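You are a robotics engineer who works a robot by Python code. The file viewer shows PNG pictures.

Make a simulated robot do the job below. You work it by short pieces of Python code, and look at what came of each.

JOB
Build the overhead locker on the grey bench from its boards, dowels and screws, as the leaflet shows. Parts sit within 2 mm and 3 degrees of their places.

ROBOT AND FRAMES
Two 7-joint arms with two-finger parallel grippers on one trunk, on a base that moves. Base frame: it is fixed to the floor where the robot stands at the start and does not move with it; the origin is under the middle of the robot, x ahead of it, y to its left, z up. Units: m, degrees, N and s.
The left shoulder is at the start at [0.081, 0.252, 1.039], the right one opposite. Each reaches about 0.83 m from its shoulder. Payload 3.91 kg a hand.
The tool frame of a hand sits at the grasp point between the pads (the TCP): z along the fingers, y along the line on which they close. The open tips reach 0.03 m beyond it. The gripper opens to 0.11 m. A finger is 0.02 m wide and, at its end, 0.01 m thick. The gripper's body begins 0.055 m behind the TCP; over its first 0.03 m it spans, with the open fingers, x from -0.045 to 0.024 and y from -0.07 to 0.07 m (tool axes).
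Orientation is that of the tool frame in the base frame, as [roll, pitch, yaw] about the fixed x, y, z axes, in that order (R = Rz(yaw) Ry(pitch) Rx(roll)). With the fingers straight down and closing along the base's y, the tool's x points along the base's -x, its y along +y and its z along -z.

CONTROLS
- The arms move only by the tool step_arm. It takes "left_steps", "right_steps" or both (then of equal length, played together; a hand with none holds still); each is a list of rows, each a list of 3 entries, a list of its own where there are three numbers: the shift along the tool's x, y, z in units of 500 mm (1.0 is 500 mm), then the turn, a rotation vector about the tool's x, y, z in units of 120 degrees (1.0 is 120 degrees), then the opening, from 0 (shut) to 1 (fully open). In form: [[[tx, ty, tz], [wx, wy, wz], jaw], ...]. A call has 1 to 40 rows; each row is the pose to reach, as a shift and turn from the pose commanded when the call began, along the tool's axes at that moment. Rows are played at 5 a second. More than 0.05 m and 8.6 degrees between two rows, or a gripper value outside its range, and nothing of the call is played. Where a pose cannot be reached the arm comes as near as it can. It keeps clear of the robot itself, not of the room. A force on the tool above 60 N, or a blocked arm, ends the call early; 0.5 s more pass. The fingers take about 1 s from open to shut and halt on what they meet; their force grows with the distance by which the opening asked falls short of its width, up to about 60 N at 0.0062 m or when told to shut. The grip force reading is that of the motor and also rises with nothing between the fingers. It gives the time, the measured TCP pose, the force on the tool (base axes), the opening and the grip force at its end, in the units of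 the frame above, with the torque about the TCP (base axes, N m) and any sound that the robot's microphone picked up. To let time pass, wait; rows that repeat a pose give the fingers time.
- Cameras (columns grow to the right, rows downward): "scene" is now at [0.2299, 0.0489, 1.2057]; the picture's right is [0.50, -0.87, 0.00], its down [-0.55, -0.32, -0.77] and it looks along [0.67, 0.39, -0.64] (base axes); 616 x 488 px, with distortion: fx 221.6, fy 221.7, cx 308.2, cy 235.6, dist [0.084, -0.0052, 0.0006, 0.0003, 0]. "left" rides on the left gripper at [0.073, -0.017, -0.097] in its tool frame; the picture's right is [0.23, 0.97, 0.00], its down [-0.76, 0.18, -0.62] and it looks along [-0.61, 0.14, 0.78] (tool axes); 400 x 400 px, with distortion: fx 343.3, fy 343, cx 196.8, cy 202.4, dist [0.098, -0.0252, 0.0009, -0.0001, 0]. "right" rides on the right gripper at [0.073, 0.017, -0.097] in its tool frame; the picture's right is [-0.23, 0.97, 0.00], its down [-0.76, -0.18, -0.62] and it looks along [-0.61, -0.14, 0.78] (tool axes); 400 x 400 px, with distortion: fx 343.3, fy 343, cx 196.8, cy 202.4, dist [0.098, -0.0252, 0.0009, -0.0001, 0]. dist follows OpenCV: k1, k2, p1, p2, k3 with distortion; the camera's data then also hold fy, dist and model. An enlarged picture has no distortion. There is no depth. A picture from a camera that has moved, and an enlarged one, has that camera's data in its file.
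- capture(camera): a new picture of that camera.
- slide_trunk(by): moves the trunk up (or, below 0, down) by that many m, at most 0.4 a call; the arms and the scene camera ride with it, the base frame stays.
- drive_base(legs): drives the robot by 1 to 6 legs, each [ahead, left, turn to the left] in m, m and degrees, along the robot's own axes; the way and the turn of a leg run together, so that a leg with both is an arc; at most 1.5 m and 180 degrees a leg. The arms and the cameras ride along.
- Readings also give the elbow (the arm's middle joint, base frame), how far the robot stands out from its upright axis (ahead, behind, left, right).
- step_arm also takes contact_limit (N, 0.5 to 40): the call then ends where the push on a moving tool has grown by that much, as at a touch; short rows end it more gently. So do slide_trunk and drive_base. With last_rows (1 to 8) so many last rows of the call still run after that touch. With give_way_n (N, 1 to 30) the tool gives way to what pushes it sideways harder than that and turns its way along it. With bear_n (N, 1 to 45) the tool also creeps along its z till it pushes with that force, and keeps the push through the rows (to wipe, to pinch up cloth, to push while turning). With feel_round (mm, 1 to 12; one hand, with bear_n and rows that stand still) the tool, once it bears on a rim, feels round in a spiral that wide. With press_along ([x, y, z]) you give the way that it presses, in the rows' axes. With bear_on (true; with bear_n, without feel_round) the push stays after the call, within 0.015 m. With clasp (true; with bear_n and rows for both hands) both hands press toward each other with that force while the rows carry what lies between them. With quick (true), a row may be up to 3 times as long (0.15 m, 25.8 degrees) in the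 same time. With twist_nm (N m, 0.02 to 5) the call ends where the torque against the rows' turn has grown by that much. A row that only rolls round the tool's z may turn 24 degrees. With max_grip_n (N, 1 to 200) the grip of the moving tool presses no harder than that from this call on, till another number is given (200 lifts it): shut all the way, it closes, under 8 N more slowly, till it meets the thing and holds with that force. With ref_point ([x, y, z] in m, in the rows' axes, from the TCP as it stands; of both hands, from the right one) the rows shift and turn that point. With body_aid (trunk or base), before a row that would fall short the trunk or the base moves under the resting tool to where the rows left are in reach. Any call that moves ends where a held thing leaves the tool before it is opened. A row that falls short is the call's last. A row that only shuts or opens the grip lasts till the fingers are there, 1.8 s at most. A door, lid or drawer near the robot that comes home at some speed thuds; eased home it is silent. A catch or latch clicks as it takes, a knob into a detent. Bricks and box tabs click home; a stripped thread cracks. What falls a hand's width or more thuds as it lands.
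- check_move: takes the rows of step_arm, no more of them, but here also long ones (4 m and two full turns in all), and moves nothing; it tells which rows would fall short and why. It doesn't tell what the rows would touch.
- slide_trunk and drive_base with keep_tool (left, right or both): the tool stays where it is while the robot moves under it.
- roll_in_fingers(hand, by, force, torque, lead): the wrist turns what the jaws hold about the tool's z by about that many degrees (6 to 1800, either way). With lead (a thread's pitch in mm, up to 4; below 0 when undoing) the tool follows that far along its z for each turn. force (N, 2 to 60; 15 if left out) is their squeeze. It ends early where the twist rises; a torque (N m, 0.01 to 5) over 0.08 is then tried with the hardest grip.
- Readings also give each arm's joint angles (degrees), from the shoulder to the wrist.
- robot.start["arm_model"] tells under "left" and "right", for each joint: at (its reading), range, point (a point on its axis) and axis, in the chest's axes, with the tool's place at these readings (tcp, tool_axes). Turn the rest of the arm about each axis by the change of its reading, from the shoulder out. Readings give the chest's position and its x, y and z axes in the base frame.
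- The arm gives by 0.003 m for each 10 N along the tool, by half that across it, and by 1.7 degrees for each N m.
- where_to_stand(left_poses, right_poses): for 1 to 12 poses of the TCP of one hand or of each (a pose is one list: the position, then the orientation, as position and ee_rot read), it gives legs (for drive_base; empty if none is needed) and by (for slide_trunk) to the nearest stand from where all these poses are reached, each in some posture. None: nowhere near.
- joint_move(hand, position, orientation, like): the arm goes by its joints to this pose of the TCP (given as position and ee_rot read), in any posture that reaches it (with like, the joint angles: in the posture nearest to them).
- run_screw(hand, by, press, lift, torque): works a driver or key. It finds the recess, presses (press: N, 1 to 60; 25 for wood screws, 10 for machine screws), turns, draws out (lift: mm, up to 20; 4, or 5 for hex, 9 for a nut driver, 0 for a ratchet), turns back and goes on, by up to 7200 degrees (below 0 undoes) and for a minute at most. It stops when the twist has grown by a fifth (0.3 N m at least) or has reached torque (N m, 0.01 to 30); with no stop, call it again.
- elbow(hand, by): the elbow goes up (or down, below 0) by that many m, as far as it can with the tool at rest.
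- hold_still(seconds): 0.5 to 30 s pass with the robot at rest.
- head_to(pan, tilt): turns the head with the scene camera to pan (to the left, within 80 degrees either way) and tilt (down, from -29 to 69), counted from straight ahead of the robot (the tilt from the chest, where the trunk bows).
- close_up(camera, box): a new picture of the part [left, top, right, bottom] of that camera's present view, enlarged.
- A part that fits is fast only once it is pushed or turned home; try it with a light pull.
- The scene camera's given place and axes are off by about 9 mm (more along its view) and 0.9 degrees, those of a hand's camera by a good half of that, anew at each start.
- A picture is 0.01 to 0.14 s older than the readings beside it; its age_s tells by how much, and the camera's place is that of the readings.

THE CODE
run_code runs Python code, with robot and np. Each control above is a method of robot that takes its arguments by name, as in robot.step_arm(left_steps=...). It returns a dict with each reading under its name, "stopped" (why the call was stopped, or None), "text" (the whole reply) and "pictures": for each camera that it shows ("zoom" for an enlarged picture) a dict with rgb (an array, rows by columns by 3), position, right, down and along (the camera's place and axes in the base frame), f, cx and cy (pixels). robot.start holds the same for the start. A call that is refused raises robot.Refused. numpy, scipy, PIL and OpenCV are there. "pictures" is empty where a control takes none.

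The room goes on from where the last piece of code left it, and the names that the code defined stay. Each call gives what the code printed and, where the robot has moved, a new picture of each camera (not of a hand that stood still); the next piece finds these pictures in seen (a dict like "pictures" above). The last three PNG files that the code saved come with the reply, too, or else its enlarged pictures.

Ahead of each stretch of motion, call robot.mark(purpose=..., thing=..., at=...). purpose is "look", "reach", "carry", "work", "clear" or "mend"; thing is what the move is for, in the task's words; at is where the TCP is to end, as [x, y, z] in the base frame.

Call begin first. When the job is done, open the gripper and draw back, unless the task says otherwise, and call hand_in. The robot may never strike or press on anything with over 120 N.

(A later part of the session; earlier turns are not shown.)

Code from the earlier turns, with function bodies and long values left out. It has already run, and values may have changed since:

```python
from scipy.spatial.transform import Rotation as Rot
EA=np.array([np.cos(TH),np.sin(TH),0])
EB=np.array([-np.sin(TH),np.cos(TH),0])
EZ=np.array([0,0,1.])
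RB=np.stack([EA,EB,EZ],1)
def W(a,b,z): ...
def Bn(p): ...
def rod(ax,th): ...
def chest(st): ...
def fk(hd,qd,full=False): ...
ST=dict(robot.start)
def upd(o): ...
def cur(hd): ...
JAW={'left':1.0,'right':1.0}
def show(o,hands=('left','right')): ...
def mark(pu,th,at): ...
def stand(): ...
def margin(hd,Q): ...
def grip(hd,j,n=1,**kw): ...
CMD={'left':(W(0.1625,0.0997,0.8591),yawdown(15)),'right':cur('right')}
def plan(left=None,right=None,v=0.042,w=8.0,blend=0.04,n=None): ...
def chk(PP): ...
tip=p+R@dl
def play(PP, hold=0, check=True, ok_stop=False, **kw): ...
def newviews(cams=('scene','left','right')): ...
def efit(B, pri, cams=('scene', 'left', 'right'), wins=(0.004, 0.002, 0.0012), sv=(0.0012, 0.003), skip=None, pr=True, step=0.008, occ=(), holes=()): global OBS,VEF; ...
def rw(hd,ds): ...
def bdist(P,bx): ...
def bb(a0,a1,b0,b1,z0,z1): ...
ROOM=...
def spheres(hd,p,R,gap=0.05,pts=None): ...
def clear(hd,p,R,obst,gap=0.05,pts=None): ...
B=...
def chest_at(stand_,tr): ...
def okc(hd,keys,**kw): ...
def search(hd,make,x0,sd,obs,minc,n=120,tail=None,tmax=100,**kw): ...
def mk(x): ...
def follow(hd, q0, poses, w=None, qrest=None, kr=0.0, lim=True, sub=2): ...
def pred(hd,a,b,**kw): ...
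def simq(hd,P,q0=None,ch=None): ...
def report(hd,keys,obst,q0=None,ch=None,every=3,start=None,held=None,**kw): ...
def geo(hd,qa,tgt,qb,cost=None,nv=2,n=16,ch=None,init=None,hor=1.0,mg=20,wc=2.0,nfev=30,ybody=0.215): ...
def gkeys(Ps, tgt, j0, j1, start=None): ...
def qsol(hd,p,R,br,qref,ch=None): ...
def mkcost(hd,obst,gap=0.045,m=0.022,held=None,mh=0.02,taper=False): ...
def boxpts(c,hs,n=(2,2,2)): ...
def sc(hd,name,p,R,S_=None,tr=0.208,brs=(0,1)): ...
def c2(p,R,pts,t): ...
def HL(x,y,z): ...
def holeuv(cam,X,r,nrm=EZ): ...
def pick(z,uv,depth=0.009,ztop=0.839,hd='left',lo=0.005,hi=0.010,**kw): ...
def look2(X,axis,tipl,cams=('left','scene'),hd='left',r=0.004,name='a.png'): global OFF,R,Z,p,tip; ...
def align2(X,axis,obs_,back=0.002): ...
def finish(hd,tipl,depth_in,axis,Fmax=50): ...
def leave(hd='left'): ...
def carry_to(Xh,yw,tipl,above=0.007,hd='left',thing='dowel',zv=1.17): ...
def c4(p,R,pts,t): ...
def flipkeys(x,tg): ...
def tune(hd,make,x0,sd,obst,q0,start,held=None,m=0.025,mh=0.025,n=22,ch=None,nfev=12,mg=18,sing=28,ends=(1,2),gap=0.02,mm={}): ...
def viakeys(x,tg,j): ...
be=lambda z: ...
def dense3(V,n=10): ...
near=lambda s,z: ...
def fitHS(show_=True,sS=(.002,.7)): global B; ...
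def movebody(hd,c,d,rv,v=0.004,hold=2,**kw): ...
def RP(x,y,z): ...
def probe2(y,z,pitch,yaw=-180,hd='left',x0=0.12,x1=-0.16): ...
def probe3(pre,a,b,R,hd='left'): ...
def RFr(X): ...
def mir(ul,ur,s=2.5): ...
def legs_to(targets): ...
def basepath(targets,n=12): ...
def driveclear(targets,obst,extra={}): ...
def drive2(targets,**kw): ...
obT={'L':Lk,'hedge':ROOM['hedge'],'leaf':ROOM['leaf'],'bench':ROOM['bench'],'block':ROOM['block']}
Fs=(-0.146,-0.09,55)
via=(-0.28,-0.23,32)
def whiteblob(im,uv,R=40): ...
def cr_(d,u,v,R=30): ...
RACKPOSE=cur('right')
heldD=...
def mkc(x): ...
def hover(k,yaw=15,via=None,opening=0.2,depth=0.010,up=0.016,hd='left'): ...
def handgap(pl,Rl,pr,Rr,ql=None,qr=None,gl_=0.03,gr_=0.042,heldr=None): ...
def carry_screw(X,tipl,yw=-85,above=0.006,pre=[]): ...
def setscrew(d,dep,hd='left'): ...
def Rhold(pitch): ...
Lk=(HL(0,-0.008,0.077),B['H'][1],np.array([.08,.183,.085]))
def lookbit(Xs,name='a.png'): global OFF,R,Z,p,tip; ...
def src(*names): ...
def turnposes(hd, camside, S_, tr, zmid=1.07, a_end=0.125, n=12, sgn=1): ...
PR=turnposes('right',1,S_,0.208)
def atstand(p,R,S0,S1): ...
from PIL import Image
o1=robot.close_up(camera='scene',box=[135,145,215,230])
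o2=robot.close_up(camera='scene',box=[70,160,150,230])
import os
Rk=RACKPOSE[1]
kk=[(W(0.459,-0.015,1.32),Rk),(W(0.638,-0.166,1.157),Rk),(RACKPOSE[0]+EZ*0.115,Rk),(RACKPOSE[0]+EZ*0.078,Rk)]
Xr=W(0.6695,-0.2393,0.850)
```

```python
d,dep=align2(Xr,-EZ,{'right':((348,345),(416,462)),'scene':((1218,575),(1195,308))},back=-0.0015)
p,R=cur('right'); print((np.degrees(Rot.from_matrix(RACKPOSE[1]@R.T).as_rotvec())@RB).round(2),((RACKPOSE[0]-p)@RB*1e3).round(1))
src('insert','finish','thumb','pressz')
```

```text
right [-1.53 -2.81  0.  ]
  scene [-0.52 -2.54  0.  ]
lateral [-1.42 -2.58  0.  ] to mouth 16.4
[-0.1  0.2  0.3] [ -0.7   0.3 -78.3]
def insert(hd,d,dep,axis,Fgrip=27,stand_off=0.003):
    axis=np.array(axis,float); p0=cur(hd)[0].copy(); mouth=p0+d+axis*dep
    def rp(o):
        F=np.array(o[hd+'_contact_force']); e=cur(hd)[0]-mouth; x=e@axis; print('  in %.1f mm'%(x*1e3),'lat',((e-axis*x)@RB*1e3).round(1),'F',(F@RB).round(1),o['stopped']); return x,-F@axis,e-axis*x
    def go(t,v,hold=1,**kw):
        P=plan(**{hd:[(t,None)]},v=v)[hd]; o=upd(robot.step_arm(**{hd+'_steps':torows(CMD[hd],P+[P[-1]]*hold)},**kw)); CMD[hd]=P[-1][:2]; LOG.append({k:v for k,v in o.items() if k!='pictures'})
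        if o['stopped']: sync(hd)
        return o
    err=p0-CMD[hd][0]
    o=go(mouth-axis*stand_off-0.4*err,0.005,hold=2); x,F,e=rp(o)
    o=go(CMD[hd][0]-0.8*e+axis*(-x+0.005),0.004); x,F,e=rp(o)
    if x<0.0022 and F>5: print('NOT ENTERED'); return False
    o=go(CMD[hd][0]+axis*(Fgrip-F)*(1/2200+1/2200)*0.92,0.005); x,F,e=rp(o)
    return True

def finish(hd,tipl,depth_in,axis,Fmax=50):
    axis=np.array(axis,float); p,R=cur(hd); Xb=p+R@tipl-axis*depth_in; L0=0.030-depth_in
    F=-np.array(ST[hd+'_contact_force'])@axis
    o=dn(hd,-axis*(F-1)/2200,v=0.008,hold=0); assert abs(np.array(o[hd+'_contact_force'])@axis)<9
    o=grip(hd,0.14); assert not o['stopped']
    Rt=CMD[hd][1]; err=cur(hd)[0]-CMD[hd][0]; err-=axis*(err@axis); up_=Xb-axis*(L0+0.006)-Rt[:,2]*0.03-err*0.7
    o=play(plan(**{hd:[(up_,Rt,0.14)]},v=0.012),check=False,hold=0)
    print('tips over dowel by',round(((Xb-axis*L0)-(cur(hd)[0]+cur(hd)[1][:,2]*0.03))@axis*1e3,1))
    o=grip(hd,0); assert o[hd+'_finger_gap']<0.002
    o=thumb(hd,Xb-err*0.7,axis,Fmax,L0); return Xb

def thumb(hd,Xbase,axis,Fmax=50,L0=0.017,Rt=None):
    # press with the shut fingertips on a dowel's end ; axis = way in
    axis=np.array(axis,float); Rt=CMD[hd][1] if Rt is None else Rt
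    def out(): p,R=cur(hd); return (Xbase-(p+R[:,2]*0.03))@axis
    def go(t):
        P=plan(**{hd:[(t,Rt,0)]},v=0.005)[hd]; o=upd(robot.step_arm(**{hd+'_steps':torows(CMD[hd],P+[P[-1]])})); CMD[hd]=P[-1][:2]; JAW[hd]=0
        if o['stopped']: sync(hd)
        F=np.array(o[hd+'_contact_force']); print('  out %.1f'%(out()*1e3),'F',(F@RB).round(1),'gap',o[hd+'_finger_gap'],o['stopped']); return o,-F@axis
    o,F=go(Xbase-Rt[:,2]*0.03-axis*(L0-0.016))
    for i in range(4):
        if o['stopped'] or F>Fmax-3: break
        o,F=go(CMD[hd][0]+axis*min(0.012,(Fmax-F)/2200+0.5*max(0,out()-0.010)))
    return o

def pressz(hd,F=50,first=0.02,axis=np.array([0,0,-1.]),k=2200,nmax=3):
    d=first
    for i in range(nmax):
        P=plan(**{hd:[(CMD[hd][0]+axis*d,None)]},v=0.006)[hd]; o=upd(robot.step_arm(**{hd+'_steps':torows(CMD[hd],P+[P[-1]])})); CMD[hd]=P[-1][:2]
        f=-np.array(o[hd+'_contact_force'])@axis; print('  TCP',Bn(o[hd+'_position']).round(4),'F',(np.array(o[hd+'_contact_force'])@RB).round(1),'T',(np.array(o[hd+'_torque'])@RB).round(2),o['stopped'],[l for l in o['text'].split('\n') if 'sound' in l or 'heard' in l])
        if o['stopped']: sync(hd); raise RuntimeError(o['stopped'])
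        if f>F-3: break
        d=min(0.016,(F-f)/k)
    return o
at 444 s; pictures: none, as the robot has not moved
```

```python
p,R=cur('right'); t1=CMD['right'][0]+d-EZ*0.009
o=play(plan(right=[(t1,None)],v=0.008),hold=1,check=False)
e=(p+d)-cur('right')[0]; e[2]=0; print('lat left',(e@RB*1e3).round(1))
t2=CMD['right'][0]+0.7*e; t3=np.r_[t2[:2],RACKPOSE[0][2]-0.003]
o=play(plan(right=[(t2-EZ*0.004,None),(t3,None)],v=0.01,blend=0.002),check=False,ok_stop=True,contact_limit=7)
print('above the old grip height by',round((cur('right')[0][2]-RACKPOSE[0][2])*1e3,1))
```

```text
t 444.8 stopped: None
right B [ 0.6685 -0.2413  1.0288] rpyB [ 179.3    0.2 -179.5] F [ 0.3 -0.4 -3.8] T [ 0.02 -0.01 -0.01] gap 0.0416 gf 60.4 q [110.2, 80.0, -113.9, 51.7, -80.1, 81.0, -155.3] elb [ 0.382 -0.35   1.266]
right joints allow a turn about the tool's z of: [330.0, -10.0]|stops so far: 1, the hardest at 118 N
 err mm [0.7 1.4 0.7] deg [ 0.1 -0.1 -0.3]
lat left [ 0.  -1.7  0. ]
t 446.1 stopped: stopped in row 3 (right hand): the force on the tool changed by as much as was asked; the commanded pose now lies on the row's line, as far along as the tool got
right B [ 0.6698 -0.2436  1.0185] rpyB [ 179.3    0.2 -179.5] F [-0.8 -0.3 -2.4] T [ 0.01  0.01 -0.02] gap 0.0416 gf 59.8 q [108.5, 80.0, -113.8, 51.3, -79.1, 79.6, -155.7] elb [ 0.379 -0.347  1.258]
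right joints allow a turn about the tool's z of: [320.0, -10.0]|stops so far: 1, the hardest at 118 N|stopped in row 3 (right hand): the force on the tool changed by as much as was asked; the commanded pose now lies on the row's line, as far along as the tool got
 err mm [ 1.9  0.2 62.4] deg [ 0.1 -0.1 -0.3]
above the old grip height by 59.4
at 446 s; pictures: scene, right
```

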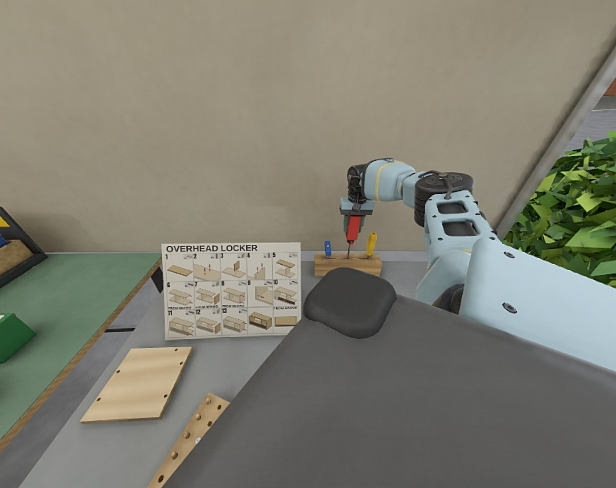

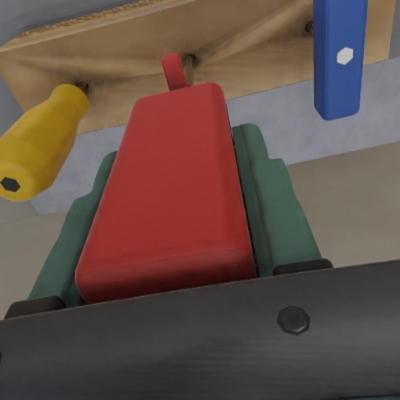

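```python
lookbit(Xr); print(Bn(tip))
```

```text
[ 0.6703 -0.2415  0.8475]
at 446 s; pictures: a.png
```

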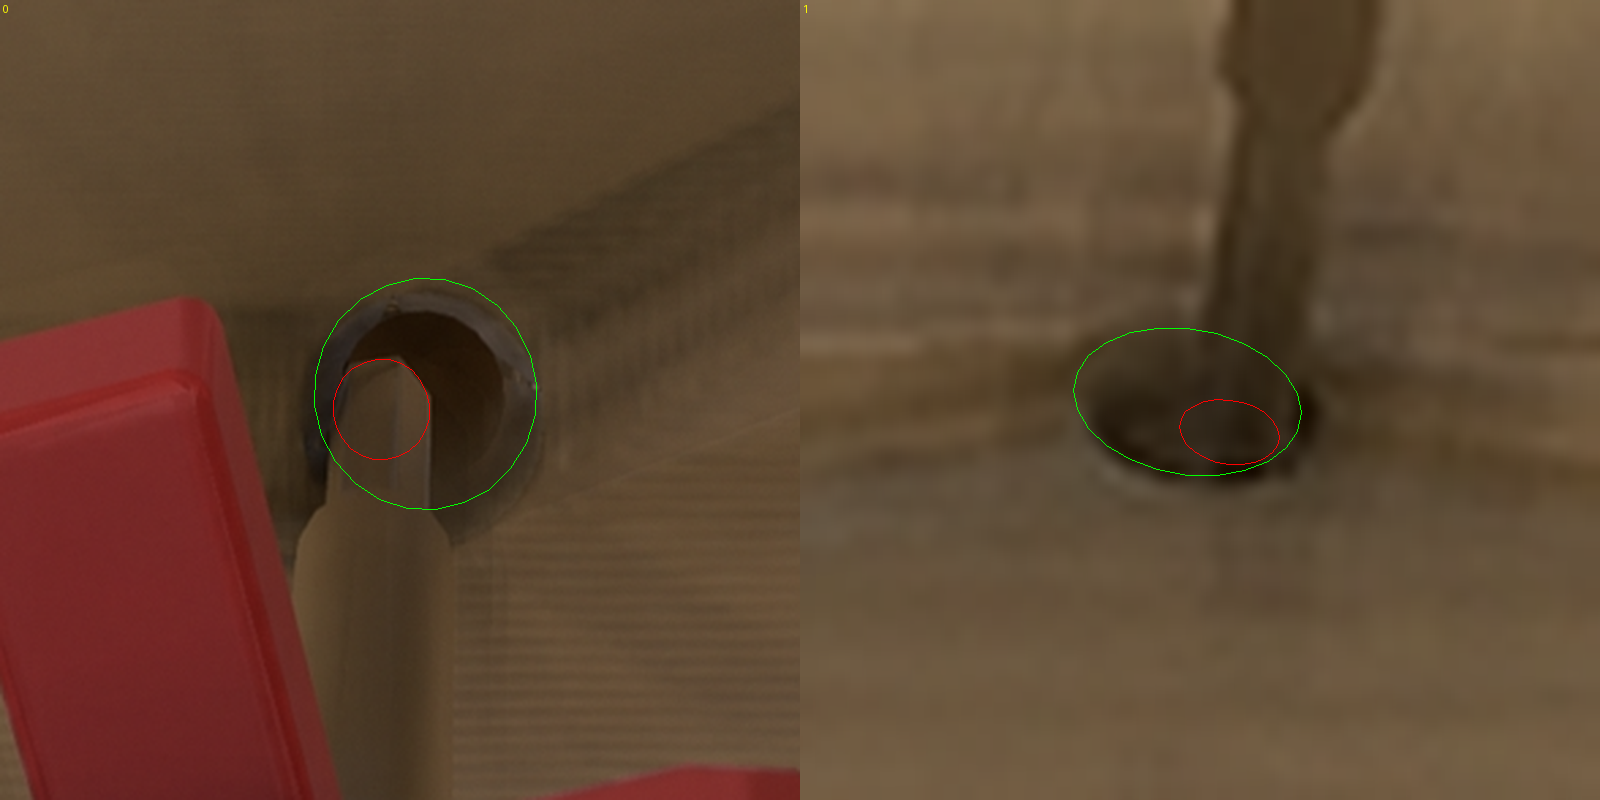

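```python
p,R=cur('right'); t2=p+EB*0.0016-EA*0.0008; t3=np.r_[t2[:2],RACKPOSE[0][2]-0.003]
o=play(plan(right=[(t2+EZ*0.0005,None),(t3,None)],v=0.006,blend=0.001),check=False,ok_stop=True,contact_limit=10,give_way_n=3)
print('above the old grip height by',round((cur('right')[0][2]-RACKPOSE[0][2])*1e3,1))
```

```text
t 448.2 stopped: stopped in row 8 (right hand): the force on the tool changed by as much as was asked; the commanded pose now lies on the row's line, as far along as the tool got
right B [ 0.6679 -0.2433  0.9967] rpyB [ 179.2    0.2 -179.5] F [-0.3  0.2 -2.7] T [ 0.03 -0.01 -0.02] gap 0.0416 gf 60.3 q [104.2, 79.1, -113.8, 50.4, -76.6, 76.1, -156.3] elb [ 0.382 -0.343  1.247]
right joints allow a turn about the tool's z of: [330.0, -10.0]|stops so far: 1, the hardest at 118 N|stopped in row 8 (right hand): the force on the tool changed by as much as was asked; the commanded pose now lies on the row's line, as far along as the tool got
 err mm [-1.  -1.2 40.6] deg [0.1 0.  0. ]
above the old grip height by 37.6
at 448 s; pictures: scene, right
```

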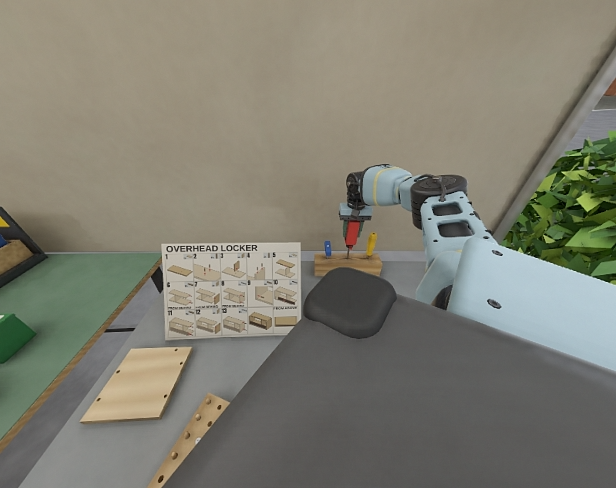

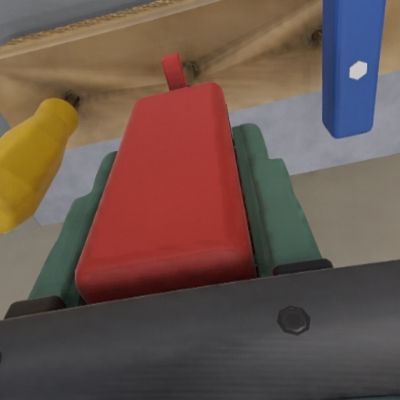

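```python
p,R=cur('right'); t3=np.r_[(p+EB*0.0012+EA*0.0005)[:2],RACKPOSE[0][2]-0.002]
o=play(plan(right=[(t3,None)],v=0.005),hold=1,check=False,ok_stop=True,give_way_n=3)
print('above the old grip height by',round((cur('right')[0][2]-RACKPOSE[0][2])*1e3,1))
```

```text
t 450.8 stopped: None
right B [ 0.6691 -0.2424  0.9604] rpyB [ 179.4    0.2 -179.4] F [-0.4 -0.5  2.7] T [-0.04  0.02  0.02] gap 0.0416 gf 59.7 q [97.1, 76.5, -114.3, 47.0, -71.5, 70.7, -158.3] elb [ 0.384 -0.328  1.24 ]
right joints allow a turn about the tool's z of: [330.0, -10.0]|stops so far: 1, the hardest at 118 N
 err mm [ 0.7 -0.3  3.3] deg [-0.2 -0.   0.1]
above the old grip height by 1.3
at 451 s; pictures: scene, right
```

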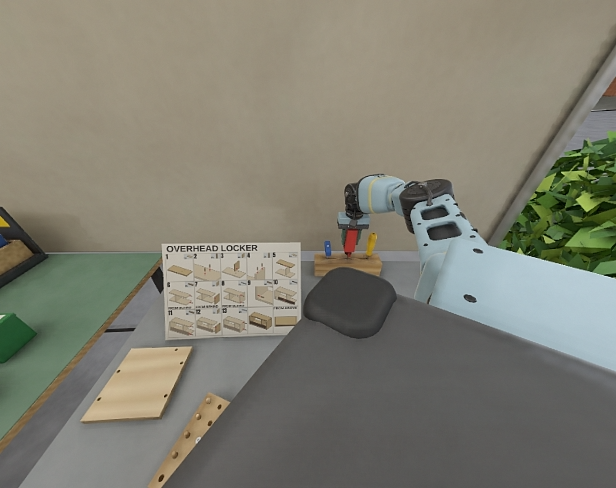

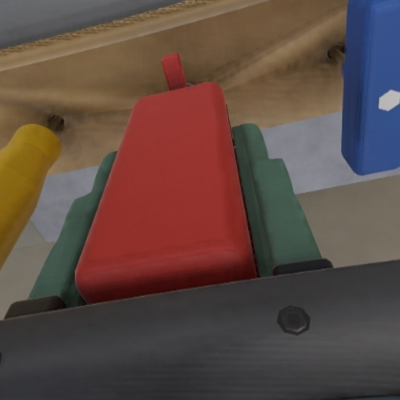

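```python
RACKPOSE2=cur('right'); RACKSTAND2=stand().copy()
Sw2=(-0.26,-0.45,0); via2=(-0.27,-0.24,32)
p,R=cur('right'); up1=p+EZ*0.10
Qb,_,_=simq('right',plan(right=[(up1,R)])['right']); qb0=Qb[-1]; print(qb0.round())
Rg_r=PR[0][1]; print((RB.T@Rg_r).round(2))
def driveclear_q(targets,obst,hd,q,S0=None,gap=0.045,extra=None):
    S0=stand() if S0 is None else S0; cp,cR=chest(ST); p_,R_,pts,_=fk(hd,q,True); P,r=spheres(hd,cp+cR@p_,cR@R_,gap,cp+pts@cR.T)
    if extra is not None: P=np.vstack([P,cp+cR@p_+extra@(cR@R_).T]); r=np.r_[r,np.zeros(len(extra))]
    R0=RB@rod(EZ,np.radians(S0[2])); P=(P-W(S0[0],S0[1],0))@R0; best={}
    for a,b,h_ in basepath(targets):
        X=W(a,b,0)+P@(RB@rod(EZ,np.radians(h_))).T
        for k,bx in obst.items():
            v=(bdist(X,bx)-r).min()
            if v<best.get(k,(9,))[0]: best[k]=(round(float(v),3),np.round([a,b,h_],2).tolist())
    print({k:v for k,v in best.items() if v[0]<0.09})
obsR={'L':Lk,'leaf':ROOM['leaf'],'tools':bb(0.64,0.70,-0.35,-0.13,0.85,0.99)}
resR=[]
for (x,y,z,pit) in [(0.40,-0.22,1.25,35),(0.40,-0.22,1.24,55)]:
    Rt=rod(EA,np.radians(-pit))@Rg_r
    tg=atstand(W(Sw2[0]+x,Sw2[1]+y,z),Rt,Sw2,stand()); qb=qsol('right',tg[0],tg[1],1,np.array([110,45,-95,95,-30,70,-40]))
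    Q,Ps,c=geo('right',qb0,tg,qb,cost=mkcost('right',obsR,m=0.05))
    print(Bn(tg[0]),qb.round(),c)
    keys=[(up1,R,0.6,0.03)]+gkeys(Ps,tg,0.6,0.4,(up1,R)); Q=report('right',keys,obsR,every=5,start=(p,R,0.6)); resR.append(keys)
    driveclear_q([via2,Sw2],obT,'right',Q[-1])
```

```text
[ 113.   80. -110.   52.  -84.   86. -155.]
[[ 1.    0.    0.01]
 [-0.01  0.    1.  ]
 [ 0.   -1.    0.  ]]
[0.2708 0.1048 1.25  ] [ 124.   68. -103.  108.  -33.   63.   32.] 0.24977358798162336
   0 [99, 77, -114, 47, -73, 72, -158] elb [0.38, -0.33, 1.24] tcp [0.67, -0.24, 0.97] 
   5 [116, 79, -108, 61, -77, 92, -125] elb [0.38, -0.34, 1.27] tcp [0.62, -0.16, 1.09] 
   10 [119, 76, -105, 80, -61, 94, -67] elb [0.38, -0.33, 1.29] tcp [0.51, -0.04, 1.14] 
   15 [121, 73, -105, 95, -44, 81, -15] elb [0.39, -0.31, 1.29] tcp [0.38, 0.05, 1.19] 
   20 [125, 69, -105, 108, -33, 64, 29] elb [0.39, -0.29, 1.32] tcp [0.28, 0.1, 1.25] 
   21 [126, 68, -105, 108, -33, 63, 31] elb [0.39, -0.29, 1.32] tcp [0.27, 0.1, 1.25] 
rows 22 margin 14.0 maxstep 12.0 maxerr 0.0 {'leaf': (0.05, 10), 'tools': (-0.041, 0)}
{'L': (0.057, [-0.21, -0.19, 41.42]), 'hedge': (-0.015, [-0.25, -0.4, 8.0])}
[0.2708 0.1048 1.24  ] [ 135.   61. -111.  108.  -46.   71.   42.] 0.2538464446927636
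   0 [99, 77, -114, 47, -73, 72, -158] elb [0.38, -0.33, 1.24] tcp [0.67, -0.24, 0.97] 
   5 [116, 78, -108, 62, -79, 92, -123] elb [0.38, -0.34, 1.28] tcp [0.63, -0.16, 1.09] 
   10 [120, 74, -106, 81, -67, 94, -60] elb [0.39, -0.32, 1.29] tcp [0.51, -0.04, 1.14] 
   15 [124, 68, -105, 98, -55, 84, 0] elb [0.39, -0.29, 1.31] tcp [0.38, 0.06, 1.19] 
   20 [130, 62, -104, 108, -48, 73, 44] elb [0.39, -0.26, 1.34] tcp [0.27, 0.1, 1.24] 
rows 21 margin 14.0 maxstep 13.0 maxerr 0.0 {'leaf': (0.049, 10), 'tools': (-0.041, 0)}
{'L': (0.052, [-0.25, -0.33, 18.67]), 'hedge': (-0.003, [-0.25, -0.42, 5.33])}
at 451 s; pictures: none, as the robot has not moved
```

```python
print([ (Bn(obT[k][0])-obT[k][2]).round(2).tolist()+(Bn(obT[k][0])+obT[k][2]).round(2).tolist() for k in ('hedge','block','leaf')])
Sw2=(-0.27,-0.43,0)
resR=[]
c0=mkcost('right',obsR,m=0.05)
for (x,y,z,pit) in [(0.42,-0.10,1.25,45),(0.40,-0.14,1.24,70)]:
    Rt=rod(EA,np.radians(-pit))@Rg_r
    tg=atstand(W(Sw2[0]+x,Sw2[1]+y,z),Rt,Sw2,stand()); qb=qsol('right',tg[0],tg[1],1,np.array([120,35,-95,95,-30,70,0]))
    Q,Ps,c=geo('right',qb0,tg,qb,cost=c0)
    print(Bn(tg[0]),qb.round(),c)
    keys=[(up1,R,0.6,0.03)]+gkeys(Ps,tg,0.6,0.4,(up1,R)); Q=report('right',keys,obsR,every=5,start=(p,R,0.6)); resR.append(keys)
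    driveclear_q([via2,Sw2],obT,'right',Q[-1])
    pl,Rl=cur('left'); print('handgap',handgap(pl,Rl,tg[0],tg[1],ST['left_joint angles'],Q[-1]))
```

```text
[[0.0, -1.3, 0.0, 0.8, -0.96, 1.3], [0.03, 0.08, 0.78, 0.2, 0.22, 0.84], [0.37, -0.05, 0.78, 0.45, 0.37, 1.08]]
[0.1846 0.1907 1.25  ] [ 133.   47. -112.  106.  -37.   52.   44.] 0.29833557192619664
   0 [99, 77, -114, 47, -73, 72, -158] elb [0.38, -0.33, 1.24] tcp [0.67, -0.24, 0.97] 
   5 [115, 77, -108, 59, -77, 87, -131] elb [0.38, -0.33, 1.27] tcp [0.64, -0.15, 1.09] 
   10 [117, 70, -105, 74, -64, 84, -79] elb [0.39, -0.3, 1.29] tcp [0.54, 0.01, 1.14] 
   15 [119, 61, -105, 90, -54, 72, -23] elb [0.39, -0.25, 1.31] tcp [0.39, 0.13, 1.17] 
   20 [126, 51, -106, 103, -44, 59, 29] elb [0.38, -0.2, 1.35] tcp [0.24, 0.18, 1.23] 
   23 [129, 48, -107, 106, -40, 54, 47] elb [0.38, -0.19, 1.37] tcp [0.18, 0.19, 1.25] 
rows 24 margin 14.0 maxstep 11.0 maxerr 0.0 {'leaf': (0.051, 12), 'tools': (-0.041, 0)}
{'L': (0.061, [-0.27, -0.43, 0.0]), 'hedge': (0.033, [-0.27, -0.43, 0.0])}
handgap 0.332
[0.2056 0.1512 1.24  ] [ 142.   42. -117.  108.  -48.   68.   55.] 0.29110347045352736
   0 [99, 77, -114, 47, -73, 72, -158] elb [0.38, -0.33, 1.24] tcp [0.67, -0.24, 0.97] 
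   5 [115, 77, -108, 60, -79, 90, -127] elb [0.38, -0.33, 1.28] tcp [0.63, -0.15, 1.09] 
   10 [119, 68, -106, 77, -68, 91, -66] elb [0.39, -0.29, 1.3] tcp [0.52, 0.01, 1.14] 
   15 [124, 57, -106, 94, -59, 83, -1] elb [0.39, -0.23, 1.34] tcp [0.36, 0.11, 1.19] 
   20 [134, 45, -107, 107, -54, 74, 56] elb [0.36, -0.18, 1.4] tcp [0.21, 0.15, 1.24] 
   21 [135, 44, -107, 108, -54, 73, 59] elb [0.36, -0.18, 1.4] tcp [0.21, 0.15, 1.24] 
rows 22 margin 14.0 maxstep 13.0 maxerr 0.0 {'leaf': (0.05, 11), 'tools': (-0.041, 0)}
{'L': (0.056, [-0.26, -0.4, 5.33]), 'hedge': (0.062, [-0.27, -0.43, 0.0])}
handgap 0.345
at 451 s; pictures: none, as the robot has not moved
```

```python
keys=resR[1]
mark('clear','electric driver',keys[-1][0])
o=grip('right',0.6)
o=play(plan(right=keys))
driveclear([via2,Sw2],obT)
zz=robot.close_up(camera='scene',box=[300,200,400,290]); Image.fromarray(zz['pictures']['zoom']['rgb']).save('a.png')
```

```text
t 451.9 stopped: None
right B [ 0.6694 -0.2425  0.9604] rpyB [ 179.3    0.2 -179.4] F [-1.   0.5  0.8] T [-0.02 -0.01  0.  ] gap 0.0655 gf 0.0 q [97.1, 76.5, -114.2, 47.0, -71.5, 70.8, -158.3] elb [ 0.388 -0.327  1.24 ]
right joints allow a turn about the tool's z of: [330.0, -10.0]|stops so far: 1, the hardest at 118 N
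t 456.7 stopped: None
right B [0.2065 0.1508 1.237 ] rpyB [-159.9   -0.7   54.6] F [0.5 0.4 0.6] T [ 0.04  0.01 -0.01] gap 0.0445 gf 0.0 q [133.1, 44.3, -106.0, 107.9, -54.7, 73.6, 59.2] elb [ 0.364 -0.177  1.398]
right joints allow a turn about the tool's z of: [140.0, -240.0]|stops so far: 1, the hardest at 118 N
 err mm [ 0.9 -0.4 -3. ] deg [ 0.26 -0.07  0.15]
{('body', 'L'): (0.075, [-0.26, -0.29, 24.0]), ('body', 'bench'): (0.027, [-0.15, -0.11, 52.72]), ('right', 'L'): (0.053, [-0.26, -0.4, 5.33]), ('right', 'hedge'): (0.057, [-0.27, -0.43, 0.0])}
at 457 s; pictures: scene, right, a.png
```

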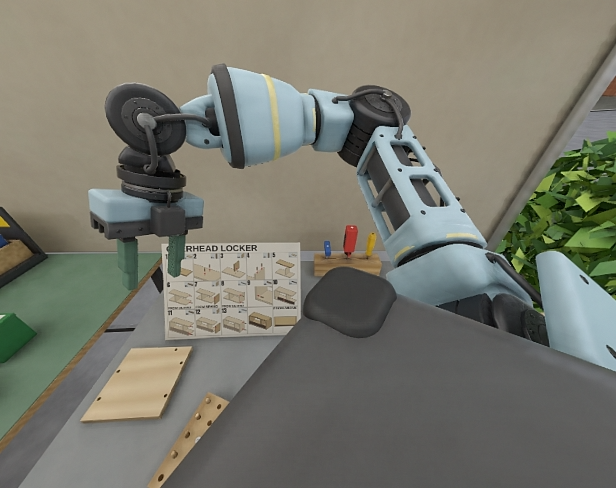

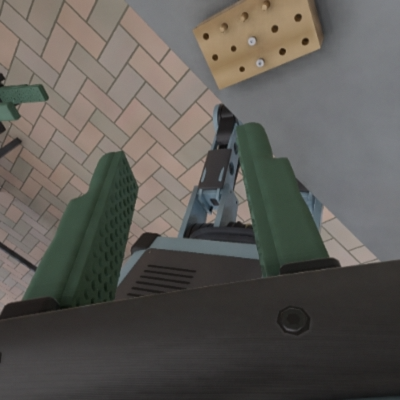

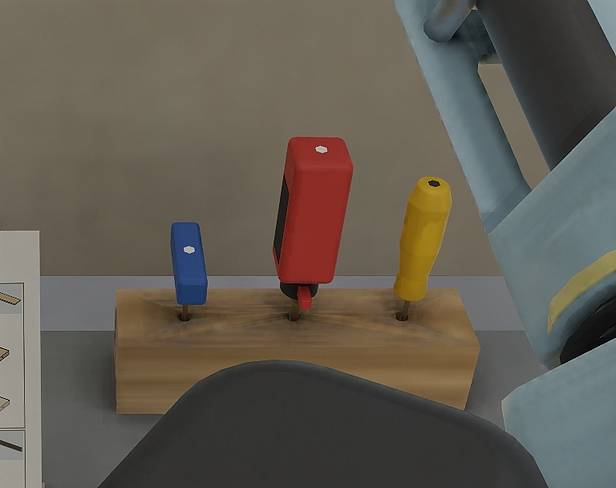

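```python
mark('reach','locker, to turn it over',HL(-0.05,0.0487,0.077))
o=drive2([via2,Sw2]); o=upd(robot.head_to(pan=-3,tilt=52)); Sx=stand()
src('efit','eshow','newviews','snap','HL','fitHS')
```

```text
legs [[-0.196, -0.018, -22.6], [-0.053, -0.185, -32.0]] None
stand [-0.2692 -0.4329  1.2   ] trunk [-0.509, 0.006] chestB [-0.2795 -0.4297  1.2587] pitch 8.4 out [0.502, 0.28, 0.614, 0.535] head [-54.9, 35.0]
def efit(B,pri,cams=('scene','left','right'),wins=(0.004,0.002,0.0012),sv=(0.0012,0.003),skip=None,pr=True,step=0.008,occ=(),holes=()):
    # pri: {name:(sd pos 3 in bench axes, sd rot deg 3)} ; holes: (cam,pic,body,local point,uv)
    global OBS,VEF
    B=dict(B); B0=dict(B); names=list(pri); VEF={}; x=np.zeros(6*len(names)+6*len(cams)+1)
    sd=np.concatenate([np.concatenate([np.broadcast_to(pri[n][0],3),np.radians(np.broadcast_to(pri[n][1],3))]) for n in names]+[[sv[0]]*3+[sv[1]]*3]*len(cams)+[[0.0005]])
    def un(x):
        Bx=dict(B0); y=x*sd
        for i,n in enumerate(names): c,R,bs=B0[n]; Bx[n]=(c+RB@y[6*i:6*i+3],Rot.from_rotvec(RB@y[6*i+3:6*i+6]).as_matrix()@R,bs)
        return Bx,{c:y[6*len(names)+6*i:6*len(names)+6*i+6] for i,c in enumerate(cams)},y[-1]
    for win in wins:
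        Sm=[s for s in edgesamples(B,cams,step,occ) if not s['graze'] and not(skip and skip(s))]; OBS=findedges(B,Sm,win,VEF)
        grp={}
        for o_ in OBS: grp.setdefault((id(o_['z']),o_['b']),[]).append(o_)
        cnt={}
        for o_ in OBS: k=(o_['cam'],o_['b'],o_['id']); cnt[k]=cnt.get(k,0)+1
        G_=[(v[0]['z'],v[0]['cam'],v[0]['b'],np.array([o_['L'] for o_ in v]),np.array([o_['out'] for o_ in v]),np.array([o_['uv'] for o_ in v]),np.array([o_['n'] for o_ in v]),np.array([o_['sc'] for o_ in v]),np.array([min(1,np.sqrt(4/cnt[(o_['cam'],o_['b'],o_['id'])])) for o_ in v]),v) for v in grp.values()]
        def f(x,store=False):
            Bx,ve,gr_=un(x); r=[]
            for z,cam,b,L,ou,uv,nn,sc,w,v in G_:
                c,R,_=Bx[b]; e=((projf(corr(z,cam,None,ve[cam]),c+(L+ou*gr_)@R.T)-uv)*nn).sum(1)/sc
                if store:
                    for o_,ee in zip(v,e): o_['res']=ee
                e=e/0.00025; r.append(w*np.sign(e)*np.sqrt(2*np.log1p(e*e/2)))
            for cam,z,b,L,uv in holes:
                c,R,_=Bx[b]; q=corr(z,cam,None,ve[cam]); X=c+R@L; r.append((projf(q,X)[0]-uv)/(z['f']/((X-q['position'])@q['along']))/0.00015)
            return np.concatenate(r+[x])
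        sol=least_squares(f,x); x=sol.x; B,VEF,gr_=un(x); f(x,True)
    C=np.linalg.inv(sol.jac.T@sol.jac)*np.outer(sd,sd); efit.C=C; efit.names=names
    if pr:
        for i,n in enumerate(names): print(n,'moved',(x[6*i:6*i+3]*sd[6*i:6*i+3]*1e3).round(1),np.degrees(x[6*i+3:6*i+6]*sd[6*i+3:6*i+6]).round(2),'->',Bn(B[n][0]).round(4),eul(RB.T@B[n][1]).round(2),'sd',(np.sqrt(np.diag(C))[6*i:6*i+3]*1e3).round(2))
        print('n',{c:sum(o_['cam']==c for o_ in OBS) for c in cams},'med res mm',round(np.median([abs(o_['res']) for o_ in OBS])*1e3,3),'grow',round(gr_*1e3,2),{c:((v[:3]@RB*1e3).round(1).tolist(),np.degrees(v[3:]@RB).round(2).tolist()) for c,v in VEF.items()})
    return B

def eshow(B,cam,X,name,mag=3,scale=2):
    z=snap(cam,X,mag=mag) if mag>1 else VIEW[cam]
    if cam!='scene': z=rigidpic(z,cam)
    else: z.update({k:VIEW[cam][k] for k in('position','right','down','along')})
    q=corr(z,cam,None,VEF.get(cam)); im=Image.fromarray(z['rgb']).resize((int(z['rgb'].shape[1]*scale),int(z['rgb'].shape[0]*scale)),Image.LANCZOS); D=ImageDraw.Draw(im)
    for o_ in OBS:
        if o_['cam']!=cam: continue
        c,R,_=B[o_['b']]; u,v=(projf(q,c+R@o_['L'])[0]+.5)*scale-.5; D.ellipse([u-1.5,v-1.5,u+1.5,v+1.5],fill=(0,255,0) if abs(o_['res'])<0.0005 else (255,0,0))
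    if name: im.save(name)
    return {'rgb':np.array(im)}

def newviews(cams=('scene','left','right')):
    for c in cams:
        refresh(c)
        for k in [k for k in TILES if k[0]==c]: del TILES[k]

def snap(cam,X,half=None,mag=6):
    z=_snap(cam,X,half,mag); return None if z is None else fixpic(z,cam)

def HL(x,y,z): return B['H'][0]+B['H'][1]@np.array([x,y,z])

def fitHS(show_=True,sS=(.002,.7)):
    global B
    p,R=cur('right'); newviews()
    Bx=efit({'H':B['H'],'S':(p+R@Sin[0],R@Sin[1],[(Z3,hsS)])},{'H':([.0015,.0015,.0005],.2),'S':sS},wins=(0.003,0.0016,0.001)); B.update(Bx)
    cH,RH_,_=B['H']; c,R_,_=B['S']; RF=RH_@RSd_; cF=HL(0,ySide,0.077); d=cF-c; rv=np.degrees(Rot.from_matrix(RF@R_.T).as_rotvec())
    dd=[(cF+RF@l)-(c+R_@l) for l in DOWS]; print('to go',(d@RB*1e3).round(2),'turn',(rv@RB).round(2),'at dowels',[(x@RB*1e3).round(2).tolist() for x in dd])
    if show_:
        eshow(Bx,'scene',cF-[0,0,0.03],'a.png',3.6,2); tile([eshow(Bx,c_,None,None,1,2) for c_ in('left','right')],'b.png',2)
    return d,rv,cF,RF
at 462 s; pictures: scene, right, left
```

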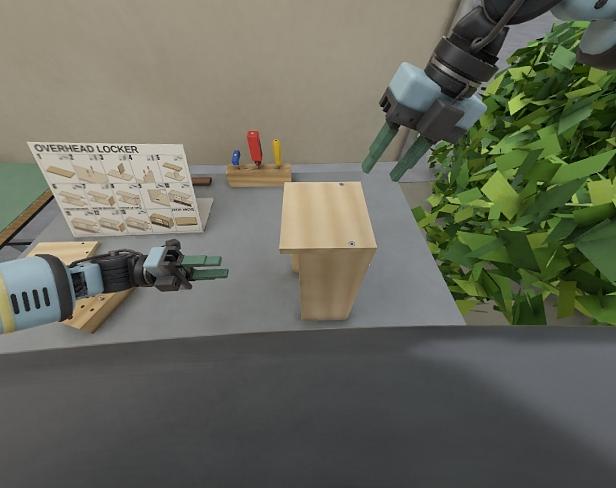

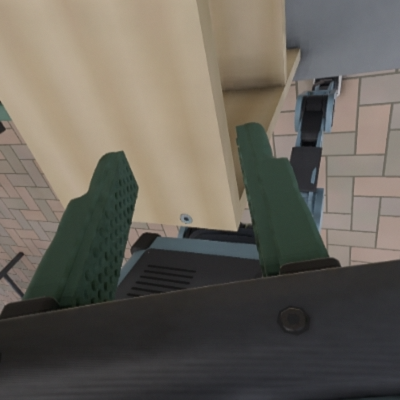

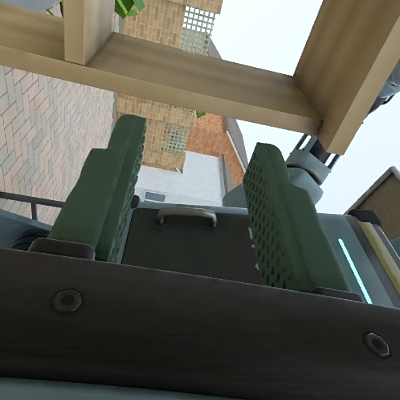

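```python
newviews(); B.update(efit({'H':B['H']},{'H':([.002,.002,.0005],[.15,.15,.7])},wins=(0.004,0.002,0.001)))
cH,RH,partsH=B['H']
Hbox={('p%d'%i):(cH+RH@c_,RH,h_) for i,(c_,h_) in enumerate(partsH)}
obs2=dict(Hbox); obs2.update({'hedge':obT['hedge'],'bench':obT['bench'],'block':obT['block']})
PL=turnposes('left',1,None,0.208); PR=turnposes('right',1,None,0.208)
gl,gr=PL[0],PR[0]; prel=(gl[0]-gl[1][:,2]*0.085,gl[1]); prer=(gr[0]-gr[1][:,2]*0.078,gr[1])
print(Bn(gl[0]),Bn(gr[0]))
keysL=[(prel[0],prel[1],0.4,0.03),(gl[0]-gl[1][:,2]*0.04,gl[1],0.4)]
Ql=report('left',keysL,obs2)
pr,Rr=cur('right'); qb=qsol('right',prer[0],prer[1],1,np.array([60,45,-80,90,-15,50,-25]))
Q,Ps,c=geo('right',ST['right_joint angles'],prer,qb,cost=mkcost('right',obs2,m=0.03)); print(c)
keysR=gkeys(Ps,prer,0.4,0.4,(pr,Rr)); keysR[-1]=keysR[-1][:3]+(0.02,); keysR+=[(gr[0]-gr[1][:,2]*0.045,gr[1],0.4)]
Qr=report('right',keysR,obs2)
```

```text
H moved [-0.5 -0.8  0.2] [ 0.06 -0.03 -0.21] -> [ 0.1947 -0.4717  0.9533] [-90.04  -0.07  89.33] sd [0.78 0.76 0.42]
n {'scene': 204, 'left': 144, 'right': 60} med res mm 0.088 grow -0.09 {'scene': ([-0.5, -0.9, -0.4], [0.08, -0.07, -0.0]), 'left': ([0.6, 0.5, -1.3], [0.05, 0.16, -0.21]), 'right': ([0.1, 0.7, 0.7], [-0.07, 0.08, 0.18])}
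[ 0.118  -0.4457  0.9046] [ 0.1171 -0.5207  0.9045]
   0 [73, 64, -105, 100, 7, 56, -43] elb [-0.12, 0.11, 1.18] tcp [0.09, -0.23, 1.0] 
   3 [67, 49, -103, 91, 10, 50, -48] elb [-0.07, 0.06, 1.13] tcp [0.11, -0.31, 0.94] 
   6 [63, 35, -102, 82, 12, 45, -51] elb [-0.03, -0.01, 1.08] tcp [0.12, -0.4, 0.9] 
   7 [63, 34, -101, 82, 12, 44, -51] elb [-0.03, -0.01, 1.08] tcp [0.12, -0.41, 0.9] 
rows 8 margin 42.0 maxstep 6.0 maxerr 0.0 {'p0': (0.058, 7), 'p1': (0.008, 7), 'p2': (0.058, 6), 'bench': (0.052, 7)}
0.45878634832342585
   0 [133, 44, -106, 107, -55, 74, 57] elb [-0.03, -0.89, 1.39] tcp [0.14, -0.57, 1.24] 
   3 [127, 42, -104, 99, -55, 80, 32] elb [-0.02, -0.88, 1.38] tcp [0.17, -0.58, 1.22] 
   6 [119, 40, -101, 89, -54, 86, 2] elb [0.0, -0.87, 1.35] tcp [0.19, -0.6, 1.2] 
   9 [107, 38, -98, 76, -46, 92, -23] elb [0.03, -0.86, 1.29] tcp [0.2, -0.61, 1.14] 
   12 [92, 37, -96, 67, -33, 94, -31] elb [0.03, -0.86, 1.22] tcp [0.19, -0.61, 1.07] 
   15 [80, 38, -94, 61, -19, 94, -30] elb [0.01, -0.86, 1.16] tcp [0.18, -0.61, 1.01] 
   18 [67, 39, -93, 58, -7, 90, -27] elb [-0.02, -0.86, 1.11] tcp [0.16, -0.61, 0.96] 
   21 [55, 45, -90, 67, 4, 75, -30] elb [-0.07, -0.89, 1.08] tcp [0.13, -0.62, 0.9] 
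   24 [54, 50, -88, 84, 0, 55, -43] elb [-0.08, -0.91, 1.09] tcp [0.12, -0.57, 0.9] 
   25 [54, 49, -88, 84, 0, 54, -43] elb [-0.08, -0.91, 1.09] tcp [0.12, -0.57, 0.9] 
rows 26 margin 21.0 maxstep 10.0 maxerr 0.0 {'p0': (0.03, 11), 'p1': (0.008, 25), 'p2': (0.058, 25), 'p3': (0.028, 8), 'hedge': (0.023, 23), 'bench': (0.033, 21)}
at 462 s; pictures: 1514_zoom.png, 1515_zoom.png, 1516_zoom.png
```

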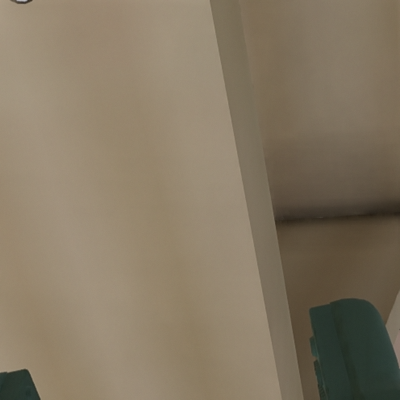

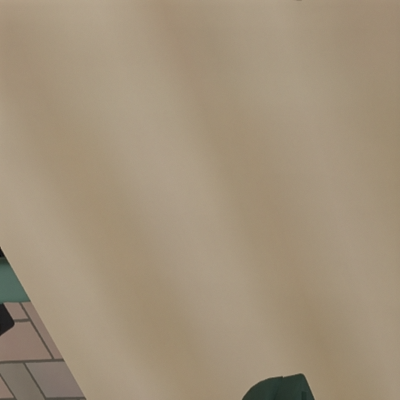

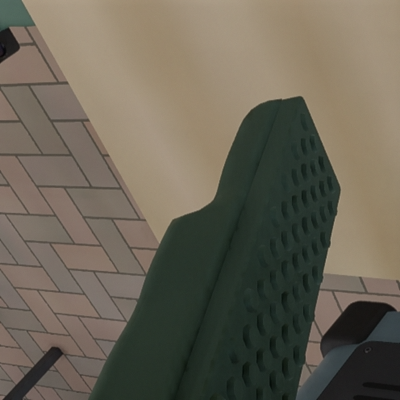

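```python
keysL2=keysL[:1]+[(gl[0],gl[1],0.4)]; keysR2=keysR[:-1]+[(gr[0],gr[1],0.4)]
def mkturn(C0,C1,n=38,m=0.022,thend=179.5):
    ax=RH[:,0]; corners=np.vstack([cH+boxpts(c_,h_)@RH.T for c_,h_ in partsH])-C0
    ts=np.arange(1,n+1)/n; u=np.clip((ts-0.04)/0.96,0,1); e=0.15
    s=np.where(u<e,u*u/(2*e),np.where(u>1-e,1-e-(1-u)**2/(2*e),u-e/2))/(1-e); th=np.radians(thend)*s
    need=np.array([0.779-(corners@rod(ax,t).T)[:,2].min() for t in th])+m*np.clip(ts/0.08,0,1)
    k=int(np.argmax(need)); z=need.copy()
    # one smooth arch over the needed heights
    from scipy.spatial import ConvexHull
    pts_=np.vstack([[0,C0[2]],np.c_[ts,need]]); hull=ConvexHull(np.vstack([pts_,[1,0],[0,0]])); v=sorted(i for i in hull.vertices if i<len(pts_)); z=np.interp(ts,pts_[v,0],pts_[v,1])
    return [(np.r_[(C0+(C1-C0)*si)[:2],zi],rod(ax,t)) for si,zi,t in zip(s,z,th)],corners
C0=HL(0,0.0487,0.077); C1=W(0.128,-0.455,1.018)
TT,corners=mkturn(C0,C1)
print([(round(np.degrees(np.linalg.norm(Rot.from_matrix(M).as_rotvec()))),round(C[2],3),round(min(Bn(x)[0] for x in C+corners@M.T),3)) for C,M in TT[::3]])
for hd,keys,g in(('left',keysL2,gl),('right',keysR2,gr)):
    Q=report(hd,keys,obs2,every=0)
    P=[(C+M@(g[0]-C0),M@g[1],0) for C,M in TT]; Q,E,pts=simq(hd,P,Q[-1])
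    print(hd,[Q[i].round().astype(int).tolist() for i in (0,12,24,37)],'m',margin(hd,Q).min().round(),E.max().round(4),'elb b',[Bn(x[3]).round(2).tolist() for x in pts[::12]])
    print({k:round(min(clear(hd,x[0],x[1],{k:obs2[k]},0.016,pt)[k] for x,pt in zip(P,pts)),3) for k in('hedge','bench')})
print(chk(plan(left=keysL2,right=keysR2)))
```

```text
[(0, np.float64(0.912), np.float64(0.032)), (3, np.float64(0.933), np.float64(0.025)), (16, np.float64(0.946), np.float64(0.002)), (33, np.float64(0.96), np.float64(-0.021)), (51, np.float64(0.973), np.float64(-0.031)), (68, np.float64(0.987), np.float64(-0.028)), (85, np.float64(1.0), np.float64(-0.01)), (103, np.float64(1.014), np.float64(-0.019)), (120, np.float64(1.027), np.float64(-0.028)), (137, np.float64(1.041), np.float64(-0.023)), (155, np.float64(1.054), np.float64(-0.005)), (171, np.float64(1.051), np.float64(0.023)), (179, np.float64(1.043), np.float64(0.04))]
rows 9 margin 42.0 maxstep 6.0 maxerr 0.0 {'p0': (0.02, 8), 'p1': (0.008, 8), 'p2': (0.052, 8), 'bench': (0.052, 8)}
left [[63, 30, -101, 83, 13, 39, -51], [77, 33, -112, 93, 30, 37, -8], [94, 31, -126, 100, 49, 40, 52], [103, 27, -137, 101, 61, 47, 106]] m 10.0 0.0 elb b [[-0.02, -0.04, 1.08], [0.01, -0.02, 1.14], [0.03, -0.02, 1.22], [0.04, -0.04, 1.26]]
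{'hedge': np.float64(0.482), 'bench': np.float64(0.06)}
rows 27 margin 21.0 maxstep 10.0 maxerr 0.0 {'p0': (0.03, 11), 'p1': (0.008, 26), 'p2': (0.048, 26), 'p3': (0.028, 8), 'hedge': (0.023, 23), 'bench': (0.033, 21)}
right [[54, 45, -88, 87, 0, 47, -43], [69, 49, -101, 97, 12, 42, 4], [88, 49, -117, 104, 29, 41, 66], [99, 45, -131, 105, 43, 45, 116]] m 16.0 0.0 elb b [[-0.07, -0.9, 1.08], [-0.05, -0.91, 1.13], [-0.02, -0.91, 1.2], [-0.0, -0.9, 1.24]]
{'hedge': np.float64(-0.02), 'bench': np.float64(0.059)}
every row is in reach
at 462 s; pictures: scene
```

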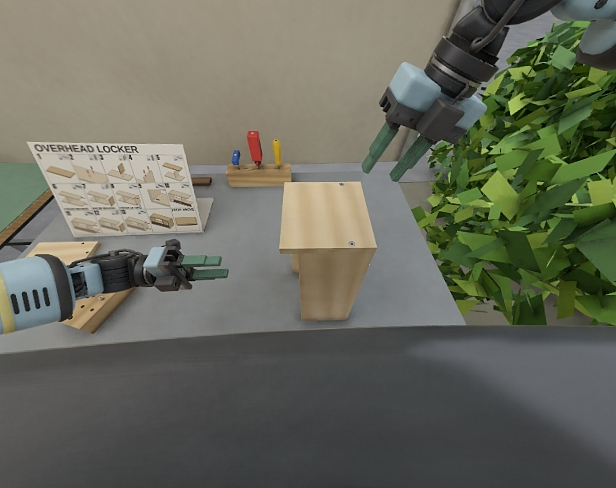

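```python
mark('reach','divider of the locker, to turn it over',gr[0])
keysL1=keysL[:1]+[(gl[0]-gl[1][:,2]*0.045,gl[1],0.4)]; keysR1=keysR[:-1]+[(gr[0]-gr[1][:,2]*0.045,gr[1],0.4)]
o=play(plan(left=keysL2,right=keysR2),hold=1)
```

```text
t 467.9 stopped: None
left B [ 0.1176 -0.4485  0.9046] rpyB [90.3  0.  -0.5] F [ 0.7 -0.1 -0.1] T [ 0.03  0.   -0.01] gap 0.0435 gf 0.1 q [62.1, 29.1, -99.7, 81.2, 11.4, 39.7, -50.1] elb [-0.023 -0.04   1.073]
right B [ 0.117  -0.5216  0.9051] rpyB [-89.4   0.1  -0.9] F [-0.2  0.5 -0.6] T [-0.05 -0.    0.  ] gap 0.0445 gf 0.1 q [52.7, 44.6, -86.8, 85.4, -1.0, 48.3, -42.7] elb [-0.071 -0.893  1.073]
left joints allow a turn about the tool's z of: [160.0, -250.0]|right joints allow a turn about the tool's z of: [250.0, -170.0]|stops so far: 1, the hardest at 118 N
 err mm [-0.4 -2.7  0. ] deg [0.23 0.04 0.17]
 err mm [-0.2 -0.9  0.6] deg [ 0.53  0.14 -0.23]
at 468 s; pictures: scene, right, left
```

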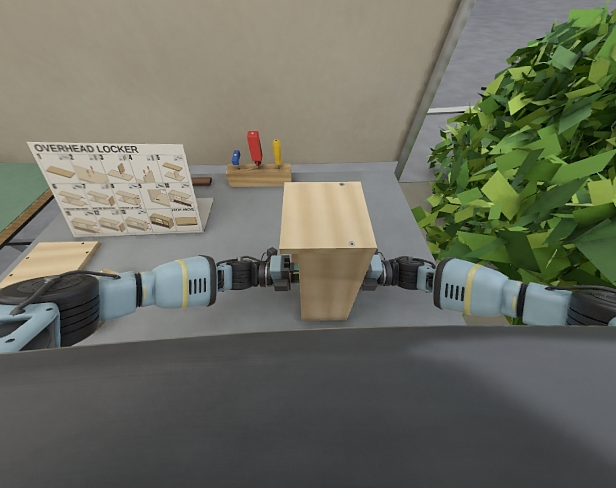

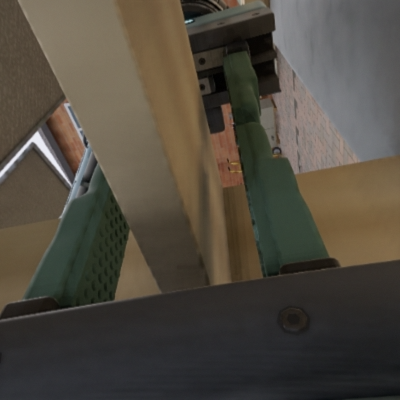

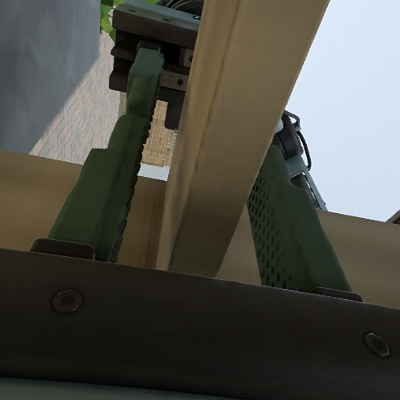

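```python
o=upd(robot.step_arm(left_steps=[[[0,0,0],[0,0,0],0]],right_steps=[[[0,0,0],[0,0,0],0]],max_grip_n=200)); JAW['left']=JAW['right']=0; show(o)
C1=W(0.128,-0.445,1.018); TT,corners=mkturn(C0,C1,thend=179)
PP={hd:[(C+M@(CMD[hd][0]-C0),M@CMD[hd][1],0) for C,M in TT] for hd in('left','right')}
for hd in PP:
    Q,E,pts=simq(hd,PP[hd]); print(hd,Q[-1].round(),margin(hd,Q).min().round(),Bn(pts[-1][3]).round(2))
print(chk(PP))
INH={hd:(cur(hd)[1].T@(cH-cur(hd)[0]),cur(hd)[1].T@RH) for hd in PP}
```

```text
t 468.7 stopped: None
left B [ 0.1183 -0.4484  0.9058] rpyB [90.1  0.  -0.6] F [1.  0.5 3.2] T [ 0.01 -0.02 -0.03] gap 0.0157 gf 59.6 q [62.0, 29.1, -99.6, 81.2, 11.5, 39.9, -50.1] elb [-0.023 -0.04   1.073]
right B [ 0.1167 -0.5233  0.9048] rpyB [-89.9   0.1  -0.9] F [-0.1 -1.3  3.5] T [ 0.07  0.09 -0.05] gap 0.0159 gf 59.8 q [52.9, 44.8, -87.0, 85.7, -1.2, 47.9, -42.5] elb [-0.068 -0.892  1.075]
left joints allow a turn about the tool's z of: [160.0, -250.0]|right joints allow a turn about the tool's z of: [250.0, -170.0]|stops so far: 1, the hardest at 118 N
left [ 103.   29. -137.  102.   59.   47.  107.] 10.0 [ 0.04 -0.03  1.26]
right [  98.   44. -129.  105.   43.   43.  116.] 18.0 [ 0.   -0.89  1.23]
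every row is in reach
at 469 s; pictures: scene, right, left
```

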